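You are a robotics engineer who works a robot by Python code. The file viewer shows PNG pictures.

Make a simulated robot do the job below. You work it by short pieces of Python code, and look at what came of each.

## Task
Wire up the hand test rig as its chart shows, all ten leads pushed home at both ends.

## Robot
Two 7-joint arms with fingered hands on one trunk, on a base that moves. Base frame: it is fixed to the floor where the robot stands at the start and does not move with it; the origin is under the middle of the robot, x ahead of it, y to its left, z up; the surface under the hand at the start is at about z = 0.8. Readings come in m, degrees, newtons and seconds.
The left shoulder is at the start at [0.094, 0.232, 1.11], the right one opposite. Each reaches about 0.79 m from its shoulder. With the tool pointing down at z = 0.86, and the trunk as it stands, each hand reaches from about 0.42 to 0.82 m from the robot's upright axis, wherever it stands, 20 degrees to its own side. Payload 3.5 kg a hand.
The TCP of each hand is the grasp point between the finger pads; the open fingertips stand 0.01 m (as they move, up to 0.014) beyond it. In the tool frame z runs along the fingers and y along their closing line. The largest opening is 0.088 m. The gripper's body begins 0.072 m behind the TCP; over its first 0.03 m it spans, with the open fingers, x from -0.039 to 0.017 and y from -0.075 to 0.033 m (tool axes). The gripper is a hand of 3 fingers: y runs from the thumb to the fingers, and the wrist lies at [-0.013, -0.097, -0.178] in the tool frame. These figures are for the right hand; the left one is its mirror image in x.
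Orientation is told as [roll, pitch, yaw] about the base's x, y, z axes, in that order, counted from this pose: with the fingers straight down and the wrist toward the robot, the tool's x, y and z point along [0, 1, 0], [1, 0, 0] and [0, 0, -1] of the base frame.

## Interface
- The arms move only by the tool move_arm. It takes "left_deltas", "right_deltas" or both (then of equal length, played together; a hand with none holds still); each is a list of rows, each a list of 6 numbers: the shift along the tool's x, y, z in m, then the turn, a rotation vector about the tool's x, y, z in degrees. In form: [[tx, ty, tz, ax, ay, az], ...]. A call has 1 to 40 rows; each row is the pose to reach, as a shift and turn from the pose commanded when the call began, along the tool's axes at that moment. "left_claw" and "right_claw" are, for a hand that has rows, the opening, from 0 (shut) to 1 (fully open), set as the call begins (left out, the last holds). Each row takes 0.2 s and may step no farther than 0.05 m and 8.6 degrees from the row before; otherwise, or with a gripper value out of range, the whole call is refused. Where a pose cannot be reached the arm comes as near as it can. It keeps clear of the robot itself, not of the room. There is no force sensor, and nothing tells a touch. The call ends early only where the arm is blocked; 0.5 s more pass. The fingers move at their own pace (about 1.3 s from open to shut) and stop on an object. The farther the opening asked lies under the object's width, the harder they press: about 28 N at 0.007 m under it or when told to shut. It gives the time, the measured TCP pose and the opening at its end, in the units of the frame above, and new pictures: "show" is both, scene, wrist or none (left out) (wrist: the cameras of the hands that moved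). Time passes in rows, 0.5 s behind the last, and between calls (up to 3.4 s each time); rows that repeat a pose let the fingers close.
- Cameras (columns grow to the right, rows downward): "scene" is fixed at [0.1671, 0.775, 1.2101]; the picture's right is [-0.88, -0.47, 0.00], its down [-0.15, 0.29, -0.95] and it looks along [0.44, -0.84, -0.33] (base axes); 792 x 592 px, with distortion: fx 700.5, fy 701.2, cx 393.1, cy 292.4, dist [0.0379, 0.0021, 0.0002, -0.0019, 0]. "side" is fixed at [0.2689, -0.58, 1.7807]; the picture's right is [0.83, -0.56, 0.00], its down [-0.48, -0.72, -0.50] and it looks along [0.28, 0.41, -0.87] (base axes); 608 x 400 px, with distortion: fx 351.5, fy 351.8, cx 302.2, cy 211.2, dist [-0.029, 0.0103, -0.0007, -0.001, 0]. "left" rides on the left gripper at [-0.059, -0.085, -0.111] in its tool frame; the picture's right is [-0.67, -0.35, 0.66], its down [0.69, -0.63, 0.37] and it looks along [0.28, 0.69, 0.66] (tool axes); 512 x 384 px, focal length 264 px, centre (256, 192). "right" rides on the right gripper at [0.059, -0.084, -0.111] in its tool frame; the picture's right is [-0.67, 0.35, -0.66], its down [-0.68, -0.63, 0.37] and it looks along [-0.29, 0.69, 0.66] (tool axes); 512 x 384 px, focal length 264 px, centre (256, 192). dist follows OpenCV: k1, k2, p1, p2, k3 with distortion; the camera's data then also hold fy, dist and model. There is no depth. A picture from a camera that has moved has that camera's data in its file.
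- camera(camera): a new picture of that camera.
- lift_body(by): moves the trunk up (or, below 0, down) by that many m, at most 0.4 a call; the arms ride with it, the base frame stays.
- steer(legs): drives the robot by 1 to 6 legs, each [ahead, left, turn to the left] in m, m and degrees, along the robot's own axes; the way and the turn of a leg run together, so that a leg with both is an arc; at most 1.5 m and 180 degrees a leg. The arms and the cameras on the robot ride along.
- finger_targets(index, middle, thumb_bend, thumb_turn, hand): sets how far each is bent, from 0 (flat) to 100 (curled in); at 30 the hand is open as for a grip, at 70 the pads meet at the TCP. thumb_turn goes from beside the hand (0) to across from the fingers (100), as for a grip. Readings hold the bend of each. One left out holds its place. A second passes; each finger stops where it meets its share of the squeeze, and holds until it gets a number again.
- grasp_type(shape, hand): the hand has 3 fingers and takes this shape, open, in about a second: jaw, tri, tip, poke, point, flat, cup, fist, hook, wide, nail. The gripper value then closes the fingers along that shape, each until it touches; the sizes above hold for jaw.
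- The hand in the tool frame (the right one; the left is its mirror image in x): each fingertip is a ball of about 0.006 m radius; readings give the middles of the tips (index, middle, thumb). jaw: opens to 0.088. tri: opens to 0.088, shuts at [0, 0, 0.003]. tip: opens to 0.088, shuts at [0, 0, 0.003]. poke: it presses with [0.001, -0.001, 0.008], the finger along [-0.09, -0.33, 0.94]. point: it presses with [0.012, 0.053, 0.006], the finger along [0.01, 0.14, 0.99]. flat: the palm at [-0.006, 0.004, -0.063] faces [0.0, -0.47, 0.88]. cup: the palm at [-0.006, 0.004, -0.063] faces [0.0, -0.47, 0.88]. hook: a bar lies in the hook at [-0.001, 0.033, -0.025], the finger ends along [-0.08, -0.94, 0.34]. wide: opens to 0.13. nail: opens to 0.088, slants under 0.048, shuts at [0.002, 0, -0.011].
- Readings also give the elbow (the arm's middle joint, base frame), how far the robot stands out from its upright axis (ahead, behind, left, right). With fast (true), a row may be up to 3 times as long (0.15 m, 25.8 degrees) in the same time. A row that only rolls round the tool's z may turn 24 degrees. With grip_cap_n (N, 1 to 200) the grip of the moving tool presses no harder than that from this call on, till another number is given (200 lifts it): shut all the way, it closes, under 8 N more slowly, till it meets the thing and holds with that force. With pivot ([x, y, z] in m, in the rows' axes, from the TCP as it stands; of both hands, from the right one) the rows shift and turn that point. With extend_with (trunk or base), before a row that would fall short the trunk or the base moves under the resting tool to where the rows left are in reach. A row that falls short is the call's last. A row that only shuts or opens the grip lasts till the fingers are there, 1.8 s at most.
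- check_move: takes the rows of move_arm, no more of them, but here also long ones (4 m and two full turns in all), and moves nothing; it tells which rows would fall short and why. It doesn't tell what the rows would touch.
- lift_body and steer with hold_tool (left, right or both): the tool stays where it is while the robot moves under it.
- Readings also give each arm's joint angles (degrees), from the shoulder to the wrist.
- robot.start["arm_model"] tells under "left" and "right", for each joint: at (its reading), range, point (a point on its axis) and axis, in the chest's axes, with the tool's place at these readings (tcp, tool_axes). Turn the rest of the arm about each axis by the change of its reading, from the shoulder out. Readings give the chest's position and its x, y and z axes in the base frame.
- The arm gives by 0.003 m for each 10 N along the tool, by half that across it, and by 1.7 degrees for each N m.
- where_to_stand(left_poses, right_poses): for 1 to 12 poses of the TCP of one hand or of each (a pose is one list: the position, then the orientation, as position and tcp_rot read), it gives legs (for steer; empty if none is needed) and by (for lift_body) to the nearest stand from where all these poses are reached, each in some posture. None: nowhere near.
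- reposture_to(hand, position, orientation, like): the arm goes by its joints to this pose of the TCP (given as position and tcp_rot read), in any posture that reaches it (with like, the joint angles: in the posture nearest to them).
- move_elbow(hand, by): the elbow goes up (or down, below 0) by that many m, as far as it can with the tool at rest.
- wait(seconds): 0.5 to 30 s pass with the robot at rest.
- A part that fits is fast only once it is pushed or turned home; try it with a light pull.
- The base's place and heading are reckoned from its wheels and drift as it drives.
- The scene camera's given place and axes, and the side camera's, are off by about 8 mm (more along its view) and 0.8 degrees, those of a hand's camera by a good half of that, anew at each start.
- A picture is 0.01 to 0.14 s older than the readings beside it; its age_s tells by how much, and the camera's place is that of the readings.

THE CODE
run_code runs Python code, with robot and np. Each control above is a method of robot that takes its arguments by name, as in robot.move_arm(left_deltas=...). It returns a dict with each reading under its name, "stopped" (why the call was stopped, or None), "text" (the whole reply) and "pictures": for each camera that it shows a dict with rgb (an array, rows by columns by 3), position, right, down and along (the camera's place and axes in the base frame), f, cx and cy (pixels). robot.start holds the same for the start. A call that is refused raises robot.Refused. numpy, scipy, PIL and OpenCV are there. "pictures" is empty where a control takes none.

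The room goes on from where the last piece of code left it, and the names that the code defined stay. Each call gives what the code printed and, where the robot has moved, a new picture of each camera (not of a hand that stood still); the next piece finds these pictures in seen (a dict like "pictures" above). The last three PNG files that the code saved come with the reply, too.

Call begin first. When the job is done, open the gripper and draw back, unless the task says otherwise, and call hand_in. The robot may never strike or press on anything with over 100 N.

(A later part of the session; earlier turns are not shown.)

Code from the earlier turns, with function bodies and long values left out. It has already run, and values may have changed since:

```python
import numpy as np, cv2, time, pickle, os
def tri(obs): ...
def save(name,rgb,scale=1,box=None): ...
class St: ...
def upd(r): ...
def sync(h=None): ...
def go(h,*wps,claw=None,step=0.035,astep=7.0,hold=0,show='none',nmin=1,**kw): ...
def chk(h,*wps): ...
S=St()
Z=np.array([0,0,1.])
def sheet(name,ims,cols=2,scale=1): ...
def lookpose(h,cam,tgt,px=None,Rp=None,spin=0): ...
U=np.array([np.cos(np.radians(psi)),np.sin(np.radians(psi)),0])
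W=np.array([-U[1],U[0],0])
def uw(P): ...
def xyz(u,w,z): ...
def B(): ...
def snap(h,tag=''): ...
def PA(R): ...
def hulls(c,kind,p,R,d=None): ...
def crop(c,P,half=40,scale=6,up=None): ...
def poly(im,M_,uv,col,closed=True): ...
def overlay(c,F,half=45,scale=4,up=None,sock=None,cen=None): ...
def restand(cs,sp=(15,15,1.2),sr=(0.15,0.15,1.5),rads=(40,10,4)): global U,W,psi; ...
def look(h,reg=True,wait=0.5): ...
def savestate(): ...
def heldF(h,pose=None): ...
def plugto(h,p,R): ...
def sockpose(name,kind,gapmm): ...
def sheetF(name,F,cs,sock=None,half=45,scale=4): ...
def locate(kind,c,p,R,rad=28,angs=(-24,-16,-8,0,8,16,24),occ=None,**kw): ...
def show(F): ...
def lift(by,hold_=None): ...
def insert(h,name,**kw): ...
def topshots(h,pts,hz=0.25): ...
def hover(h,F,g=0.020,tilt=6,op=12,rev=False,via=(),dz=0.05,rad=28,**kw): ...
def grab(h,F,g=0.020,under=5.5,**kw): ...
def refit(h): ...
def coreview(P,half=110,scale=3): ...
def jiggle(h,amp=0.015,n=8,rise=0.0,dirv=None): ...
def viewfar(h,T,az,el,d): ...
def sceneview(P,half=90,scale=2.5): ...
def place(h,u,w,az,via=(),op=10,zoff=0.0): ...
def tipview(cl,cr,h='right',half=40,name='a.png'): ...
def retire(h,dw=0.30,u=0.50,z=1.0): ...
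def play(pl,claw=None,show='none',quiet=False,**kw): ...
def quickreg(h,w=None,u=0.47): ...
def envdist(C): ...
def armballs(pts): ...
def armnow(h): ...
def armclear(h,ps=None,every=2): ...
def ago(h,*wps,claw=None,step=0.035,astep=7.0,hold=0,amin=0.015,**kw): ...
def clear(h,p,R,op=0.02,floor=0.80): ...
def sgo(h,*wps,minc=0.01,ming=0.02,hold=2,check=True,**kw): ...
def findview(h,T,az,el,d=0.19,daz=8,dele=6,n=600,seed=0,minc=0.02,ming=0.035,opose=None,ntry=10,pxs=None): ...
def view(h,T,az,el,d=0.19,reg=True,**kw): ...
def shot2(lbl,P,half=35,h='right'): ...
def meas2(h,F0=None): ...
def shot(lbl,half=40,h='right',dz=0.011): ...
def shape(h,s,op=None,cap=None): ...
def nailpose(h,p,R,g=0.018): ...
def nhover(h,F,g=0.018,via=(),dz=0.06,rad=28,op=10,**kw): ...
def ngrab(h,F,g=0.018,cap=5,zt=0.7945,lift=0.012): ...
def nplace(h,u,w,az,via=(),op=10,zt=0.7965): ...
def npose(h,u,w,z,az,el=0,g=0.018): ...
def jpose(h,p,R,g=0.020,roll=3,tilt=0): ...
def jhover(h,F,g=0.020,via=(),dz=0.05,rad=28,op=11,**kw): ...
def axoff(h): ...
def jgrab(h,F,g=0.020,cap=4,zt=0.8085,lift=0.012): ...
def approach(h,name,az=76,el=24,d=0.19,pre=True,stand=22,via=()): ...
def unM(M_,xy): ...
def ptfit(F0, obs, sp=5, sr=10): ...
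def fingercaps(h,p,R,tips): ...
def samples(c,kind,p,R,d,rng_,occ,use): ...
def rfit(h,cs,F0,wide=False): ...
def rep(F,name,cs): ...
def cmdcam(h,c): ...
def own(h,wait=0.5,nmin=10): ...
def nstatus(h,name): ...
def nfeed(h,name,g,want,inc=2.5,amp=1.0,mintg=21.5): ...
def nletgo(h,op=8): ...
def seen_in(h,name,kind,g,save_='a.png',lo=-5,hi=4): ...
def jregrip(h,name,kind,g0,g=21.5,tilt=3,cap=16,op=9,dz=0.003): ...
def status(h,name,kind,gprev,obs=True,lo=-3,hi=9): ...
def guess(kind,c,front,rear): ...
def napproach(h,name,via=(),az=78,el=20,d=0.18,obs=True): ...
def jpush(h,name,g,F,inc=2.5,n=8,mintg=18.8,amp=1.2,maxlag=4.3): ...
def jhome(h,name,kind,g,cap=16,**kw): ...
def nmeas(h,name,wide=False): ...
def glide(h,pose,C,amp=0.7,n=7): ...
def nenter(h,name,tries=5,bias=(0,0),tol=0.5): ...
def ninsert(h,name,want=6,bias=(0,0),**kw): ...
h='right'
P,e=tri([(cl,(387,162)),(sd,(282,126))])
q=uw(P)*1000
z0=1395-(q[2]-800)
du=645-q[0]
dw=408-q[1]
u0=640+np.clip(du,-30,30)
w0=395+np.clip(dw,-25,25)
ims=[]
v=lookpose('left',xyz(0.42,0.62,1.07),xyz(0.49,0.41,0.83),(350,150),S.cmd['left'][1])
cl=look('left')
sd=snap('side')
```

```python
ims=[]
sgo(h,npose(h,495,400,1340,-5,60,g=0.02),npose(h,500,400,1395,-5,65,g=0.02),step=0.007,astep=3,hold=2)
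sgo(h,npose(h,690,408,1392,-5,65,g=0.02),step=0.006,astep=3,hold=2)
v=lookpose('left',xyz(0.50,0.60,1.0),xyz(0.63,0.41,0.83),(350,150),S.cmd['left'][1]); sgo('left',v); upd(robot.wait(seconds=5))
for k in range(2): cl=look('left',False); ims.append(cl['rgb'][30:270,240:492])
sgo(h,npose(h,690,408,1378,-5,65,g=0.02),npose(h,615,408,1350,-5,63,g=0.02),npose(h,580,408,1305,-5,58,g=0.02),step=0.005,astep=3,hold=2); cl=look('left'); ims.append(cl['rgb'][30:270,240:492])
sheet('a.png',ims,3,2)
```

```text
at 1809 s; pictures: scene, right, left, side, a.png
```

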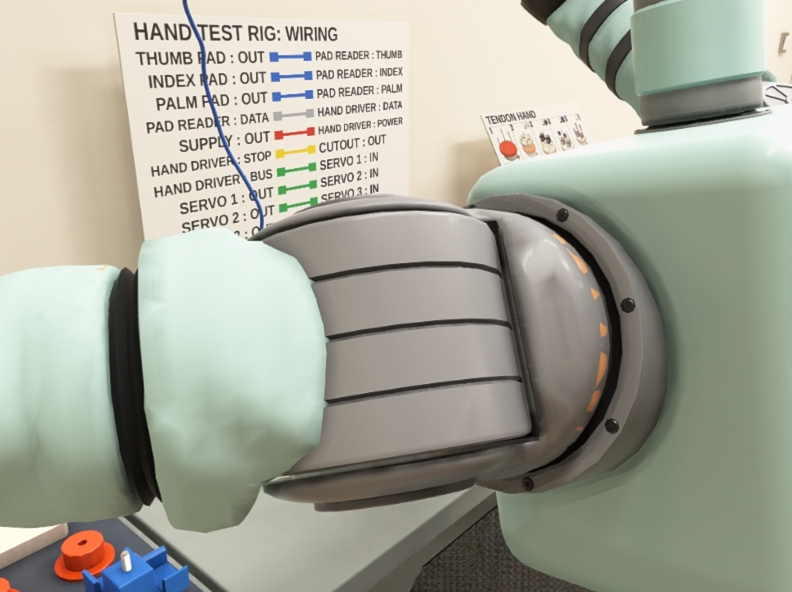

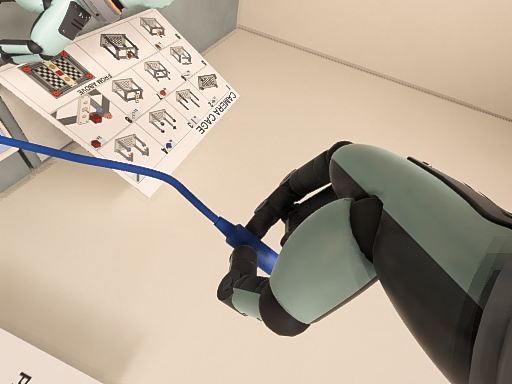

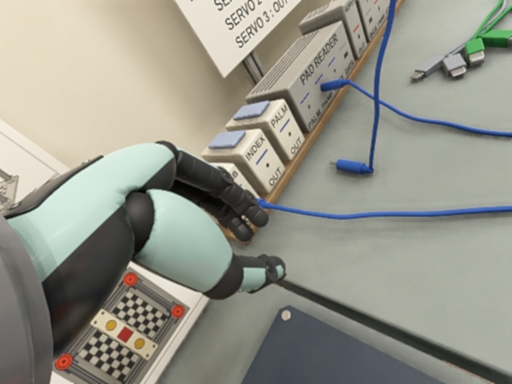

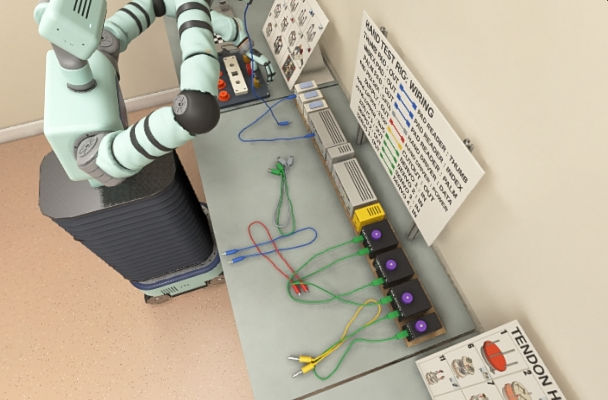

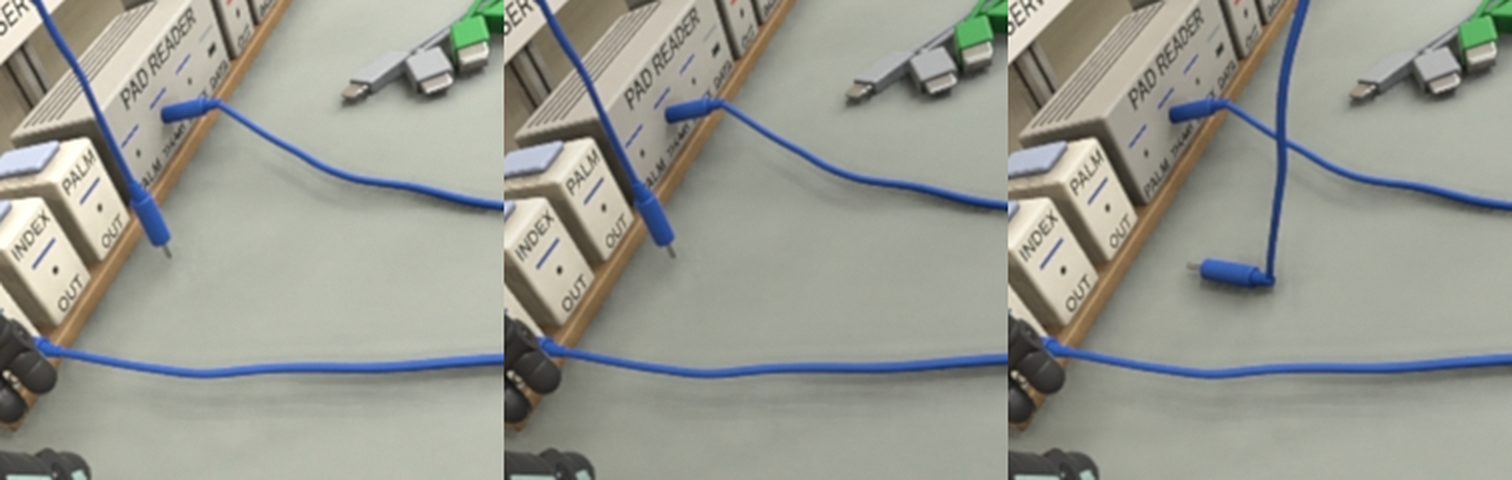

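```python
FB2a=guess('blue',cl,(336,164),(362,169)); print(uw(FB2a['p']),PA(FB2a['R']))
sgo(h,npose(h,530,410,1240,-5,50,g=0.02),npose(h,490,405,1130,-10,35,g=0.02),step=0.01,astep=3,hold=0)
retire('left',0.30,0.5,1.05); lift(-0.10,'both')
sgo(h,npose(h,470,380,1010,-20,15,g=0.02),npose(h,475,310,910,-25,3,g=0.02),step=0.01,astep=3,hold=0)
FB2b=nplace(h,495,285,-25)
c=look(h); FB2b=locate('blue',c,FB2b['p'],FB2b['R']); print(show(FB2b),c['reg']['n'])
```

```text
[0.656 0.409 0.806] [-11.503  -0.      0.   ]
trunk [-0.08, 0.374] [[0.528, 0.685, 1.048], [0.481, 0.408, 1.111]]
front [484.9 270.4 805.7] ang [-38.7   0.   -0. ] n 31 med 0.54 q -0.96 19
at 1837 s; pictures: scene, right, left, side
```

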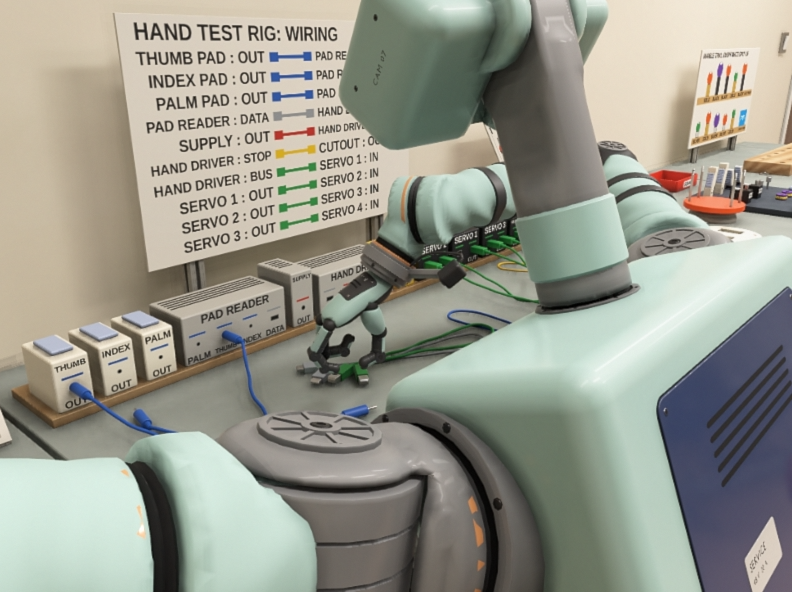

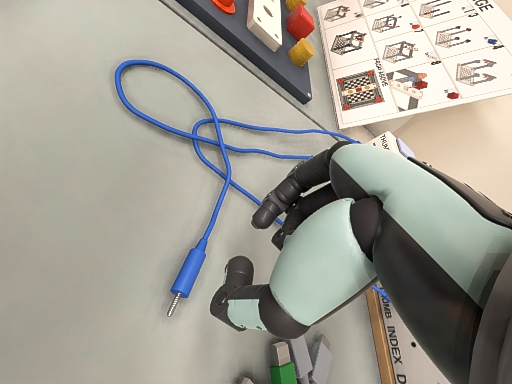

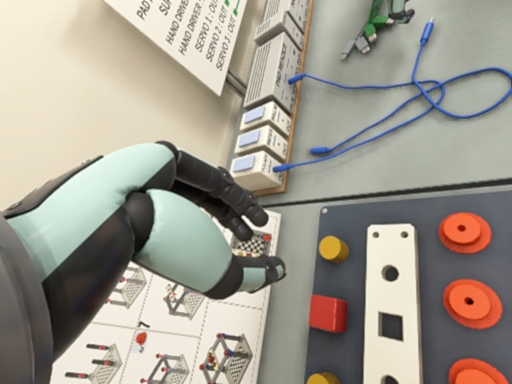

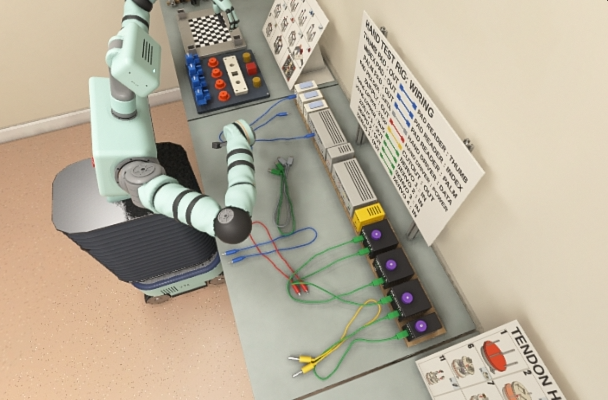

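```python
FB2b=locate('blue',c,**{k:v for k,v in guess('blue',c,(178,295),(198,250)).items() if k!='kind'}); print(show(FB2b))
cl=look('left'); F=guess('blue',cl,(312,151),(328,149)); print(uw(F['p']),PA(F['R']))
retire('right',0.30); h='left'
gp,gR=nailpose(h,F['p'],F['R'])
c,F=nhover(h,F,g=0.020,dz=0.075,via=[(gp+Z*0.15-U*0.05+W*0.04,gR)]); save('a.png',overlay(c,F,70,5))
```

```text
front [471.  272.9 805.7] ang [-107.9   -0.    -0. ] n 158 med 0.13 q 0.97
[0.661 0.457 0.806] [-7.027 -0.     0.   ]
nhover front [659.1 456.7 805.7] ang [-11.   0.  -0.] n 135 med 0.09 q 1.12 reg 0
at 1851 s; pictures: scene, right, left, side, a.png
```

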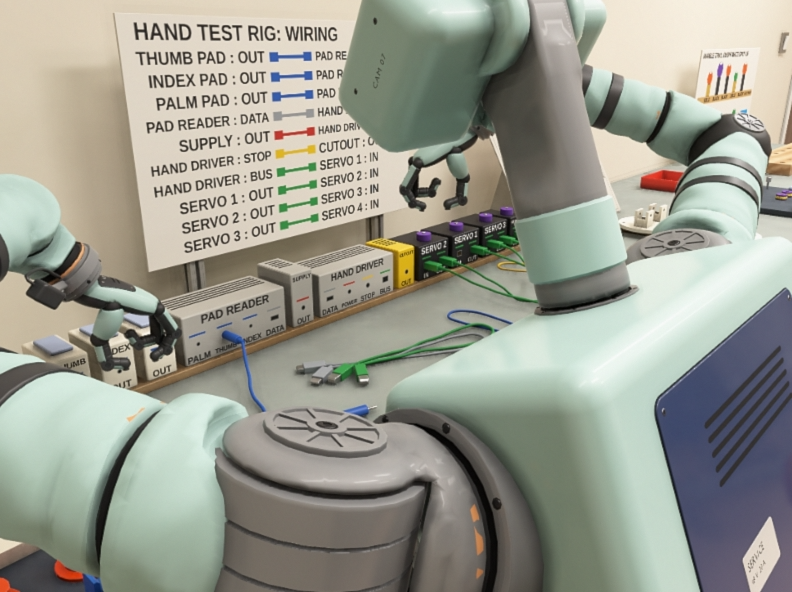

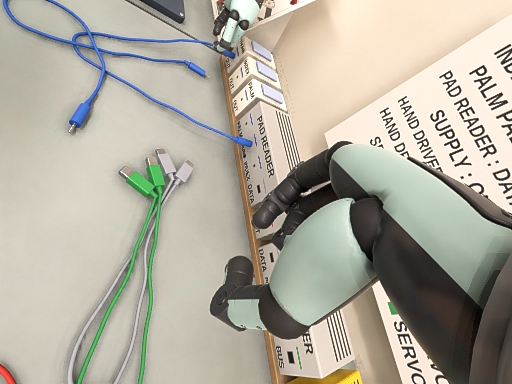

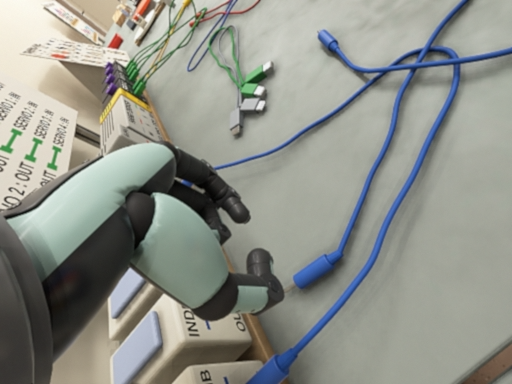

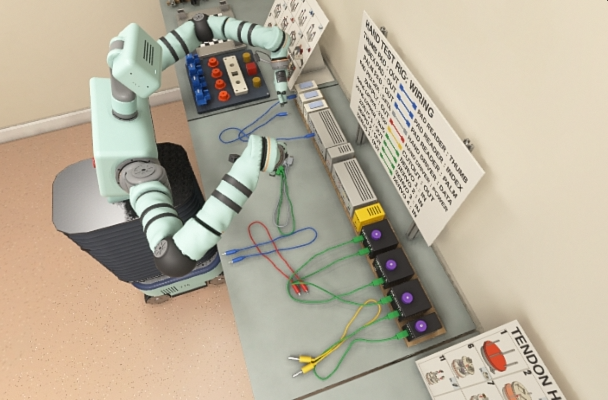

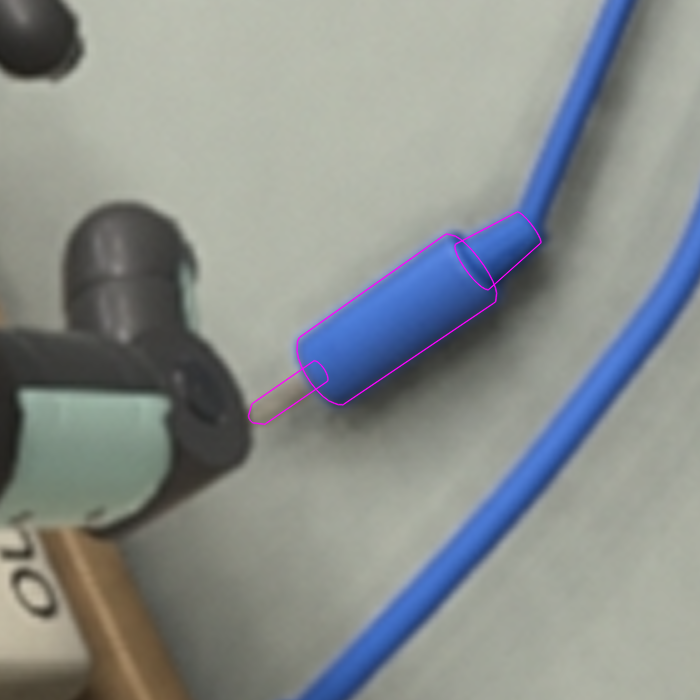

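```python
Fo=dict(F,p=F['p']-F['R'][:,1]*0.002)
c,Fb=ngrab(h,Fo,g=0.020,cap=6,lift=0.02); save('a.png',overlay(c,Fb,60,5)); assert Fb['n']>70
F,cs=napproach(h,'r_palm',via=[(650,440,850,-5),(645,380,852,0)])
```

```text
nheld front [660.9 456.4 823.6] ang [-12.2  -1.6  -0. ] n 93 med 0.13 q  [ 16.9  -1.3 -10.5] (0.0065, [[-3.1, 8.0, -10.2], [6.7, -2.1, -49.4], [-1.7, -11.9, -11.0]], [74.0, 100.0, 50.0, 100.0])
 reg [0, 0] n 132 inl 97 tip [-31.38   1.58   1.3 ] ang [ 0.1 -0.5  0.1] voff [0.5 0.5]
 reg [0, 0] n 114 inl 74 tip [-17.58  -0.08   0.19] ang [-0.3 -0.1  0.1] voff [0.1 0.1]
 reg [32, 0] n 137 inl 105 tip [-9.56 -2.31  0.4 ] ang [-0.3  0.2 -0.1] voff [0.1 0.2]
 reg [36, 0] n 129 inl 103 tip [-4.47 -0.31  0.1 ] ang [-0.6 -0.2  0.2] voff [0.2 0.2]
 inhand [ 16.1  -2.2 -11.5] tilt 2.0 obs [663. 124. 934.]
at 1876 s; pictures: scene, right, left, side, a.png, b.png
```

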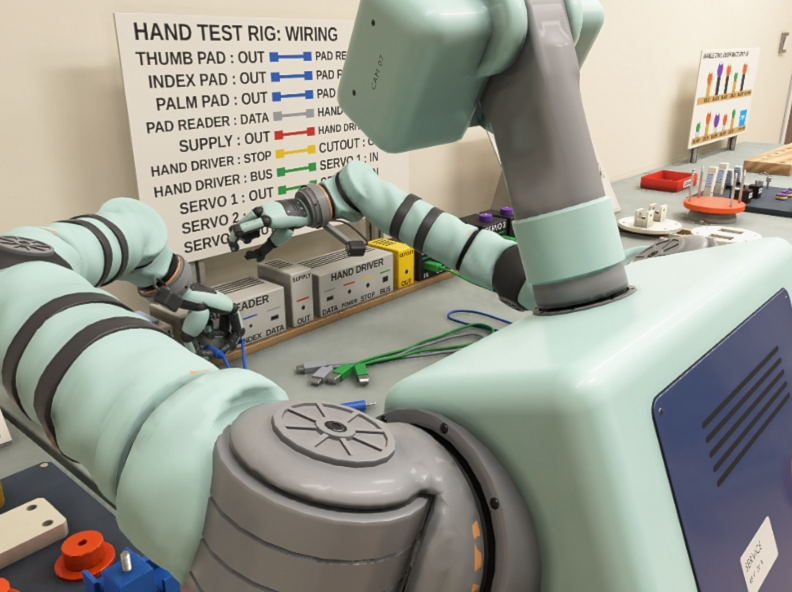

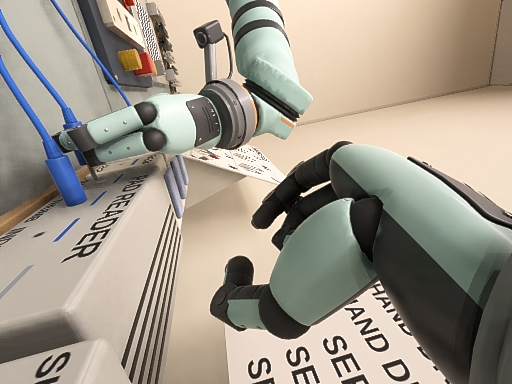

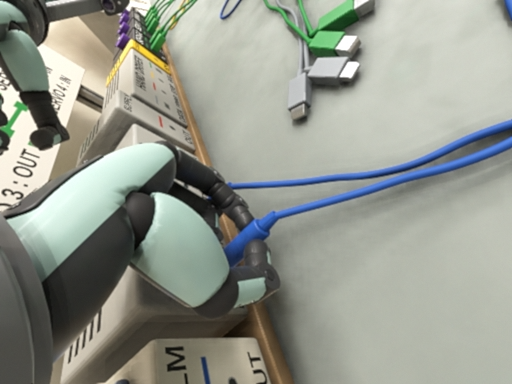

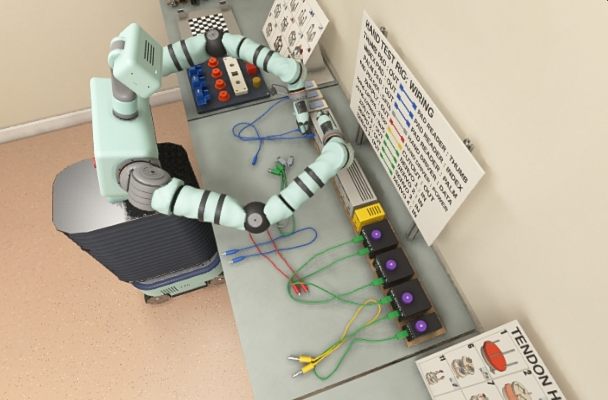

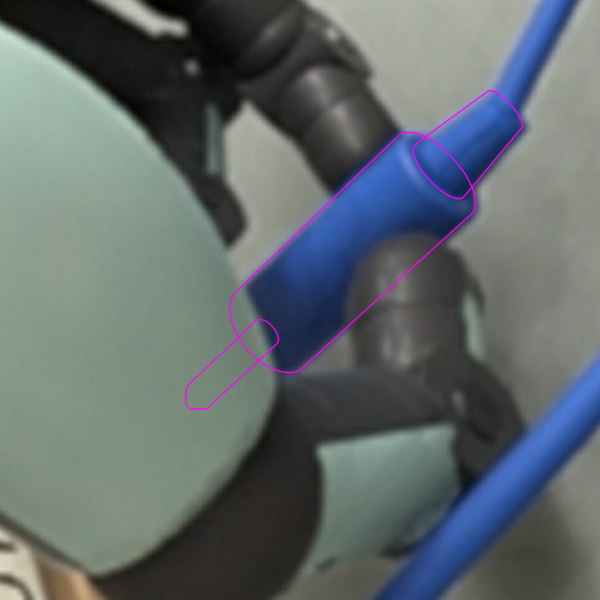

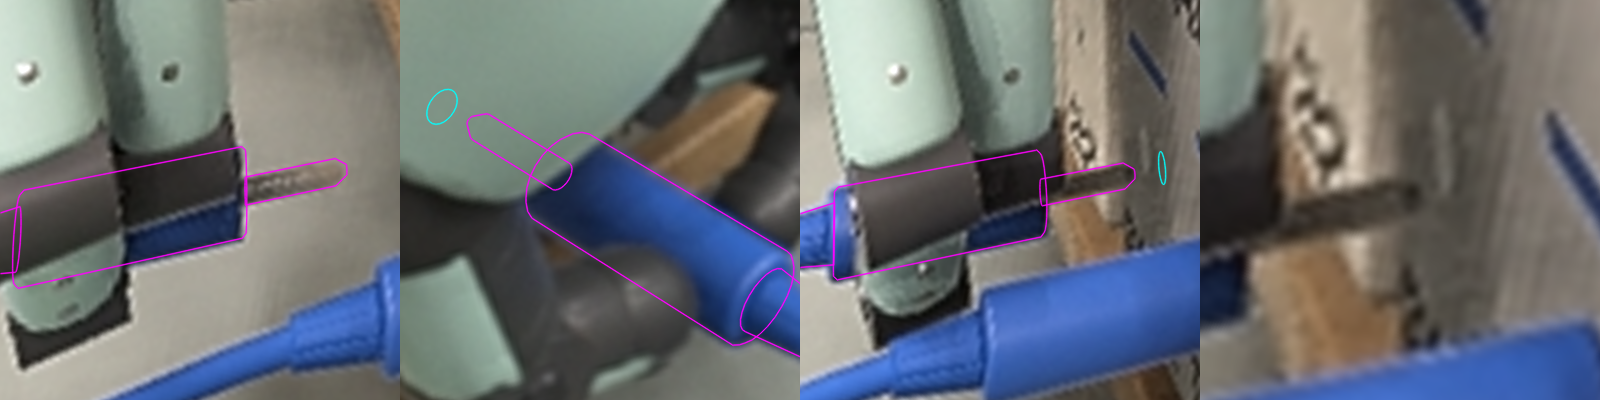

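```python
go(h,(S.cmd[h][0]-U*0.02,None),step=0.005,hold=1); upd(robot.wait(seconds=0.5))
c1=snap('left'); c2=snap('right'); O0=S.O.copy()
restand([c1,c2],sp=(5,5,1.2),sr=(0.15,0.15,0.3),rads=(16,8,4)); print((S.O-O0)@B()*1000); sync(); savestate()
F,cs=nmeas(h,'r_palm',True); sheetF('b.png',F,cs,'r_palm',40,6)
```

```text
restand {'n': 39, 'med': 0.22, 'dx': array([ 0.85, -2.74,  0.88, -0.02, -0.09,  0.07]), 'sd': array([0.44, 0.15, 0.4 , 0.06, 0.11, 0.07])}
restand {'n': 58, 'med': 0.13, 'dx': array([ 1.63, -1.93, -0.29, -0.34,  0.02, -0.01]), 'sd': array([0.22, 0.18, 0.19, 0.04, 0.08, 0.06])}
[-1.383  2.665  0.   ]
 reg [38, 58] n 147 inl 98 tip [-22.72  -1.4   -2.2 ] ang [-0.4 -0.1  0.2] voff [0.2 0.2]
at 1879 s; pictures: scene, left, side, b.png
```

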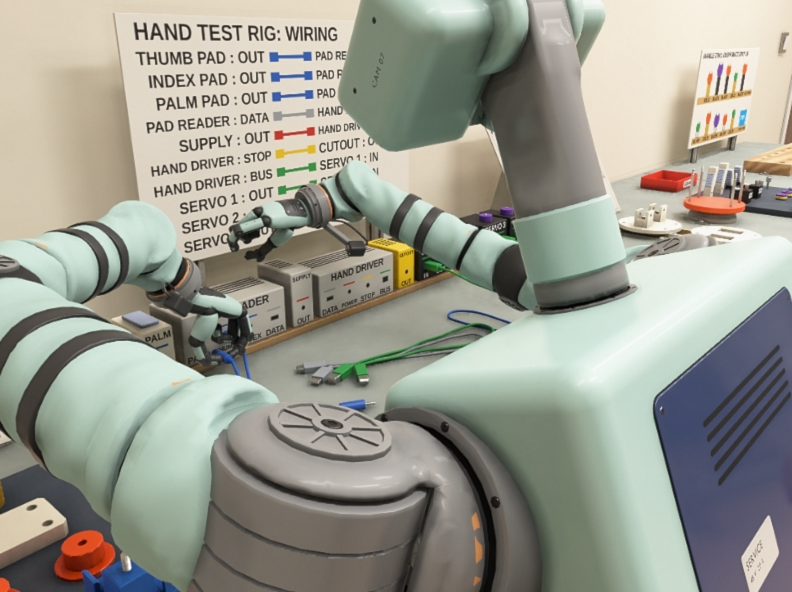

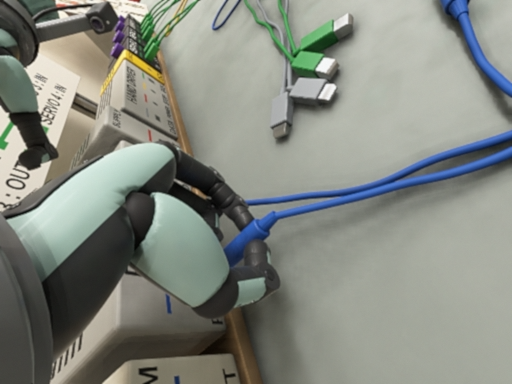

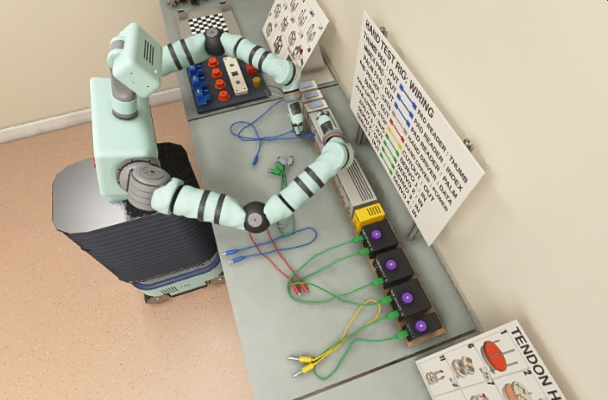

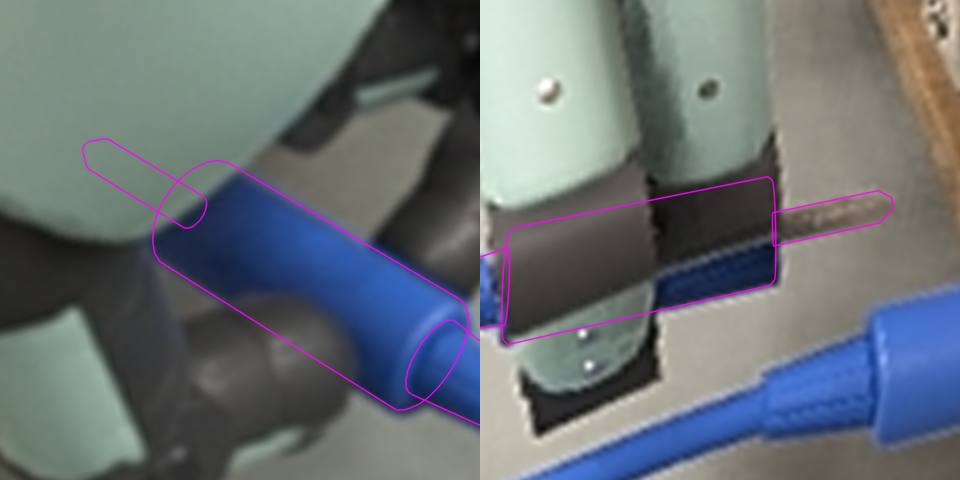

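```python
go(h,plugto(h,*sockpose('r_palm','blue',22)),step=0.005,hold=1); F,cs=nmeas(h,'r_palm')
r=ninsert(h,'r_palm',bias=(-0.4,0.2))
```

```text
reg [37, 58] n 147 inl 106 tip [-7.83  0.03  0.5 ] ang [-0.3  0.4  0.2] voff [0.2 0.1]
 reg [35, 58] n 145 inl 108 tip [-2.08 -0.54  0.04] ang [-0.1  0.2  0.1] voff [0.2 0.2]
 tcp gap 28.9 e [ 0.3 -0.1 -0.2] | plug gap 12.2 tip [ 1.82 -0.54  0.28] ang [-0.   0.7  0. ] inl 102 inhand [ 17.1  -0.4 -10.1] w 0.0064
 tcp gap 27.0 e [-0.5 -0.8  0.9] | plug gap 10.7 tip [ 3.32 -0.71  0.27] ang [ 1.3 -1.2 -0.1] inl 93 inhand [16.6 -0.7 -9.7] w 0.0069
 tcp gap 25.4 e [-0.9  0.5 -0.9] | plug gap 8.7 tip [ 5.32 -0.83  0.26] ang [ 0.5  1.4 -0.2] inl 99 inhand [17.  -0.3 -9.9] w 0.0063
 tcp gap 22.5 e [ 0.3 -0.3  0.7] | plug gap 6.8 tip [ 7.16 -0.86  0.2 ] ang [ 0.5 -0.4 -0.2] inl 104 inhand [16.  -0.6 -9.6] w 0.0063
 tcp gap 22.0 e [-0.5 -0.2 -0.6] | plug gap 6.5 tip [ 7.45 -0.84  0.25] ang [1. 1. 0.] inl 97 inhand [15.8 -0.8 -9.9] w 0.0063
SEEN r_palm front [708.8 336.6 839.7] ang [-0.1  2.   0. ] n 132 med 0.10 q  gap 6.1 tip [ 7.91 -1.03  0.8 ] [58, 11]
 regrip e (array([ 0.6,  0.1, -0.7]), array([0.04, 0.09, 0.12]))
 tcp gap 27.4 lag [ 0.2 -0.2 -0.4] | plug gap 6.8 off [-0.5  0.5] ang [-1.8  0.5  0. ] n 84 w 0.0083 reg [39, 54]
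 tcp gap 26.7 lag [-1.6  0.1 -0.1] | plug gap 6.9 off [-0.4  0.5] ang [-2.   0.3  0. ] n 89 w 0.0082 reg [37, 56]
 tcp gap 25.1 lag [-2.5 -1.5  0.1] | plug gap 6.1 off [-0.7  0.6] ang [ 0.1  0.3 -0. ] n 86 w 0.0073 reg [36, 55]
 tcp gap 22.3 lag [-2.2 -0.4 -0.6] | plug gap 3.2 off [-0.5  0.5] ang [-0.7  1.2  0. ] n 83 w 0.0073 reg [33, 52]
 tcp gap 19.8 lag [-2.2 -0.9  0.3] | plug gap 1.1 off [-0.7  0.5] ang [-1. -1. -0.] n 83 w 0.0085 reg [37, 44]
 tcp gap 19.2 lag [-2.8 -1.   0.3] | plug gap 1.1 off [-0.7  0.5] ang [-0.8 -0.4 -0. ] n 80 w 0.0086 reg [34, 44]
SEEN r_palm front [714.2 337.5 839.8] ang [-0.  -0.2 -0. ] n 186 med 0.11 q  gap 0.7 tip [13.29 -0.1   0.43] [58, 19]
at 1927 s; pictures: scene, left, side, a.png
```

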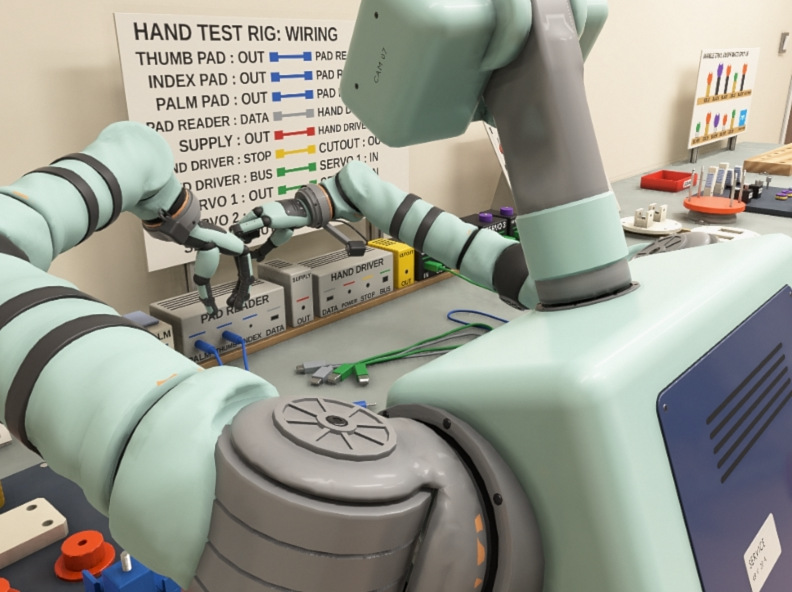

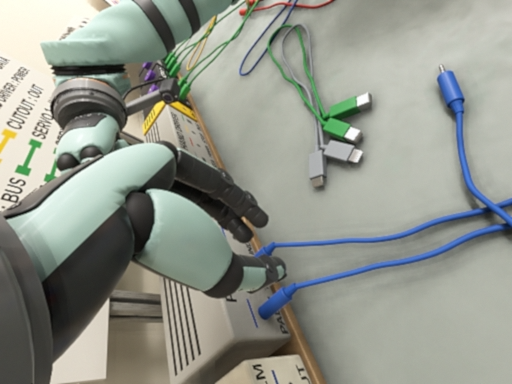

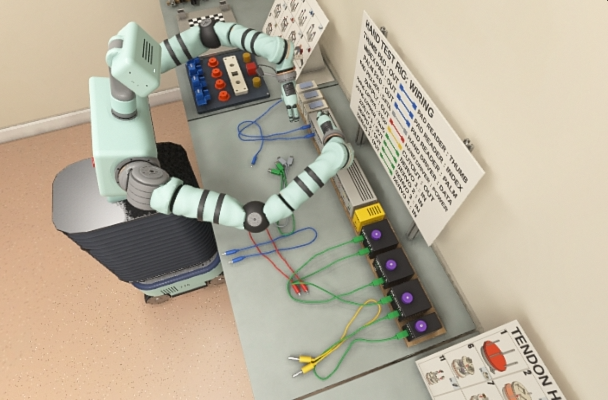

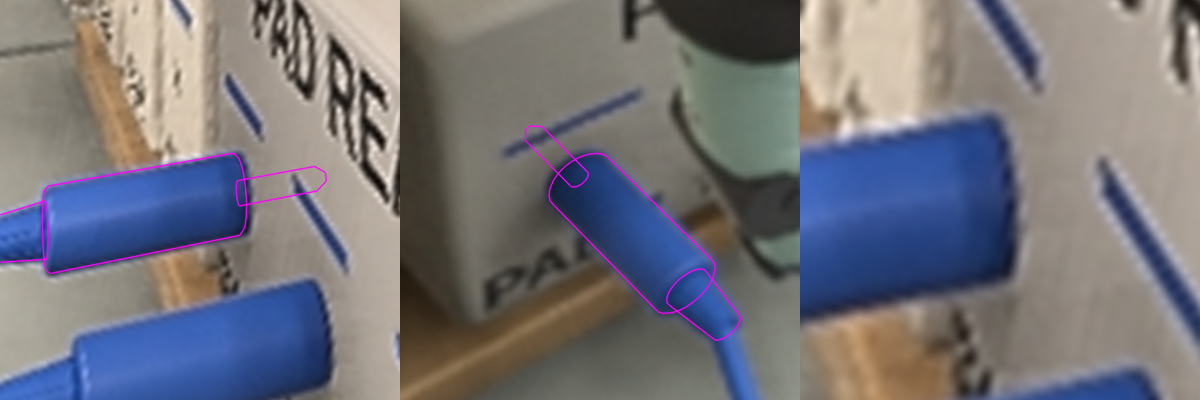

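```python
cl=look('left'); F=guess('blue',cl,(445,74),(455,101)); print(uw(F['p']),PA(F['R']))
retire('right',0.30); retire('left',0.30,0.5,1.04); h='right'
gp,gR=nailpose(h,F['p'],F['R'],0.02); print(chk(h,(gp+Z*0.14+U*0.03,gR),(gp+Z*0.06,gR),(gp,gR))[:300])
```

```text
[0.476 0.266 0.806] [-121.523   -0.       0.   ]
every row is in reach
right fingertips at the last pose, as now bent (base frame): [[0.557, 0.135, 0.804], [0.536, 0.144, 0.834], [0.533, 0.161, 0.805]]
at 1935 s; pictures: scene, right, left, side
```

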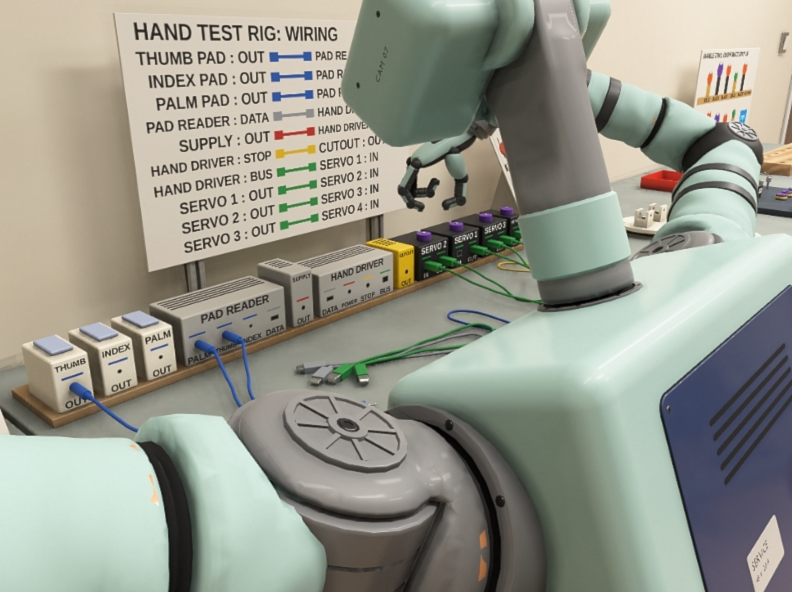

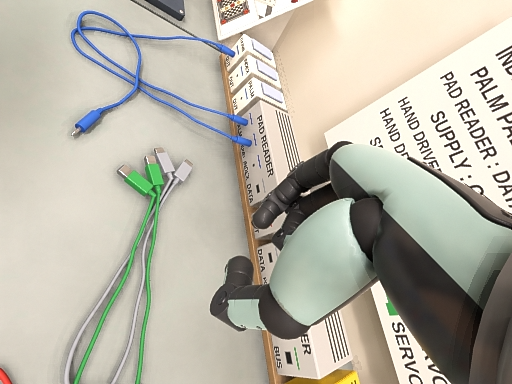

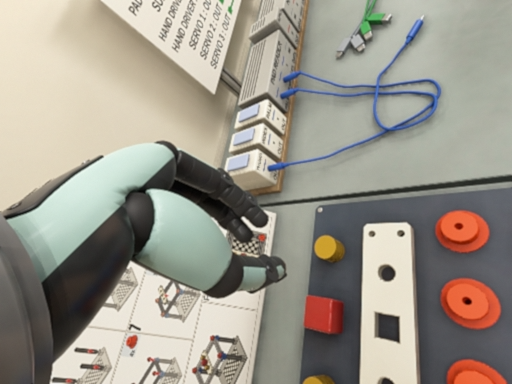

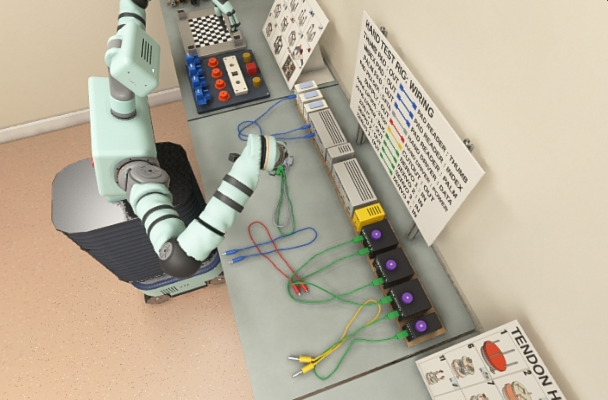

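```python
c,F=nhover(h,F,g=0.020,dz=0.065,via=[(gp+Z*0.14+U*0.03,gR)]); assert F['q']>0.85
c,Fb=ngrab(h,F,g=0.020,cap=6,lift=0.02); save('a.png',overlay(c,Fb,60,5)); assert Fb['n']>70
F,cs=napproach(h,'palm',via=[(520,275,865,-95),(595,335,870,-50),(640,385,860,-10)])
```

```text
nhover front [478.  266.3 805.7] ang [-120.4    0.    -0. ] n 128 med 0.04 q 1.09 reg 129
nheld front [476.5 267.9 826.3] ang [-120.2    1.4   -0. ] n 121 med 0.12 q  [-15.9  -1.9 -11.7] (0.007, [[2.7, 7.6, -10.5], [-7.6, -1.7, -48.5], [2.1, -12.5, -11.6]], [75.0, 100.0, 50.0, 100.0])
 reg [0, 46] n 103 inl 91 tip [-31.06  -2.94   4.86] ang [-3.3  6.9  0.3] voff [0. 0.]
 reg [0, 44] n 120 inl 104 tip [-18.11   1.54  -0.87] ang [ 2.1 -0.7 -0. ] voff [0.1 0.2]
 reg [0, 38] n 129 inl 111 tip [-8.56  2.18 -0.53] ang [ 2.5 -0.3 -0. ] voff [0.1 0.2]
 reg [0, 37] n 133 inl 114 tip [-4.06 -0.55 -0.02] ang [-0.8  0.2 -0. ] voff [0.1 0.1]
 inhand [-15.5  -1.8 -13.7] tilt -7.6 obs [656. 589. 953.]
at 1976 s; pictures: scene, right, left, side, a.png, b.png
```

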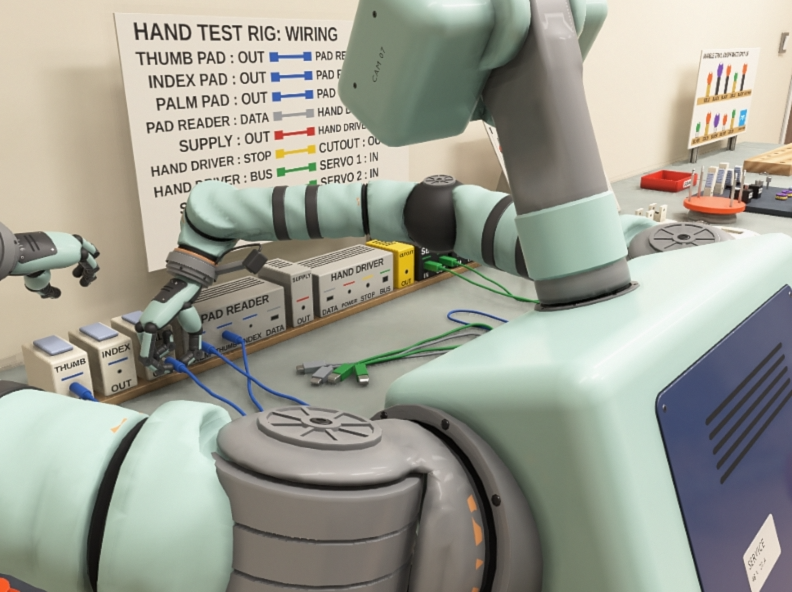

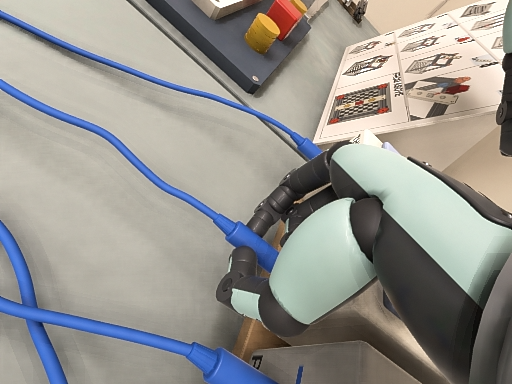

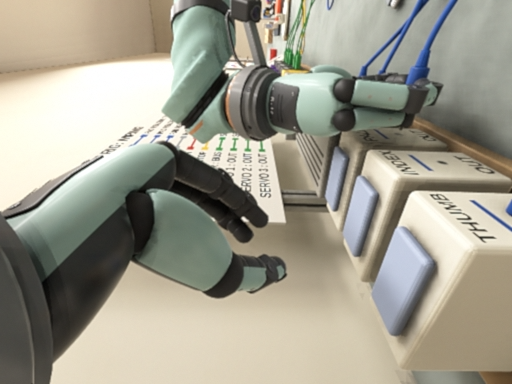

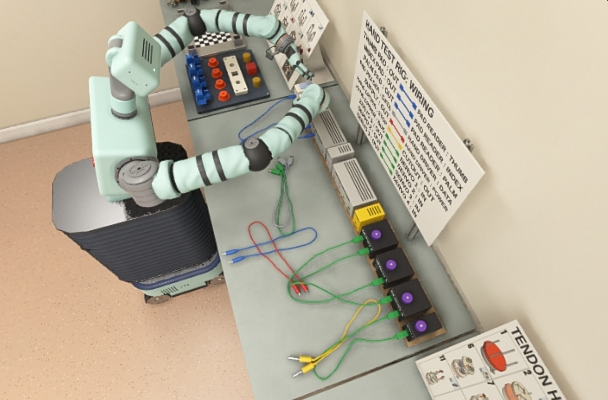

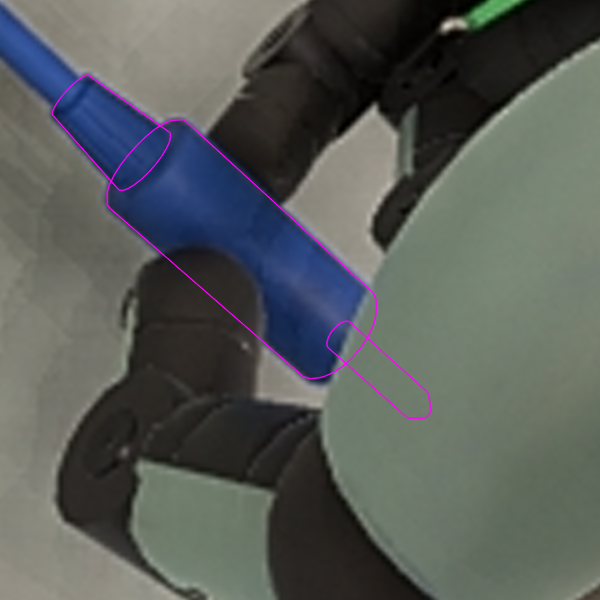

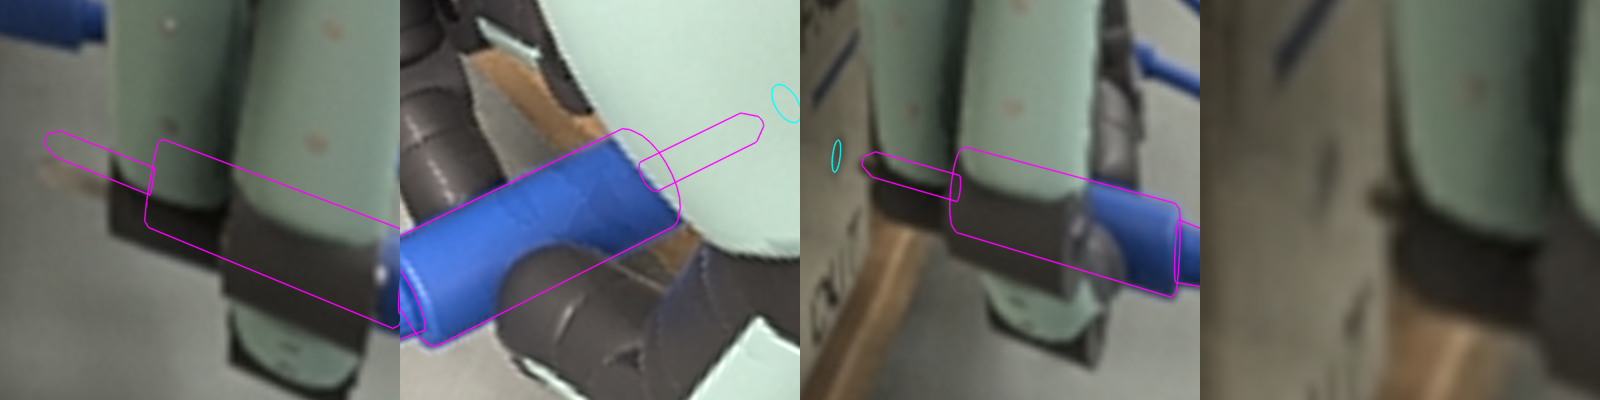

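```python
def enh(im,lo=2,hi=99):
    a=np.asarray(im).astype(np.float32); l,h_=np.percentile(a,[lo,hi]); return (255*np.clip((a-l)/(h_-l),0,1)**0.7).astype(np.uint8)
go(h,(S.cmd[h][0]-U*0.02,None),step=0.005,hold=1)
c=own(h); ca=look('left',wait=0); F=rfit(h,[c,ca],heldF(h)); rep(F,'palm',[c,ca]); print(c['reg'])
a,Ma=crop(ca,F['p']-F['R'][:,0]*0.012,40,10,Z); b=enh(a).copy()
for ix,uv in hulls(ca,'blue',F['p'],F['R']): poly(b,Ma,uv,(255,0,255))
sheet('a.png',[enh(a),b],2)
```

```text
reg [0, 44] n 131 inl 118 tip [-24.54  -0.48  -0.31] ang [-0.8 -0.  -0. ] voff [0.3 0.4]
{'n': 0, 'n0': 5}
at 1978 s; pictures: scene, right, side, a.png
```

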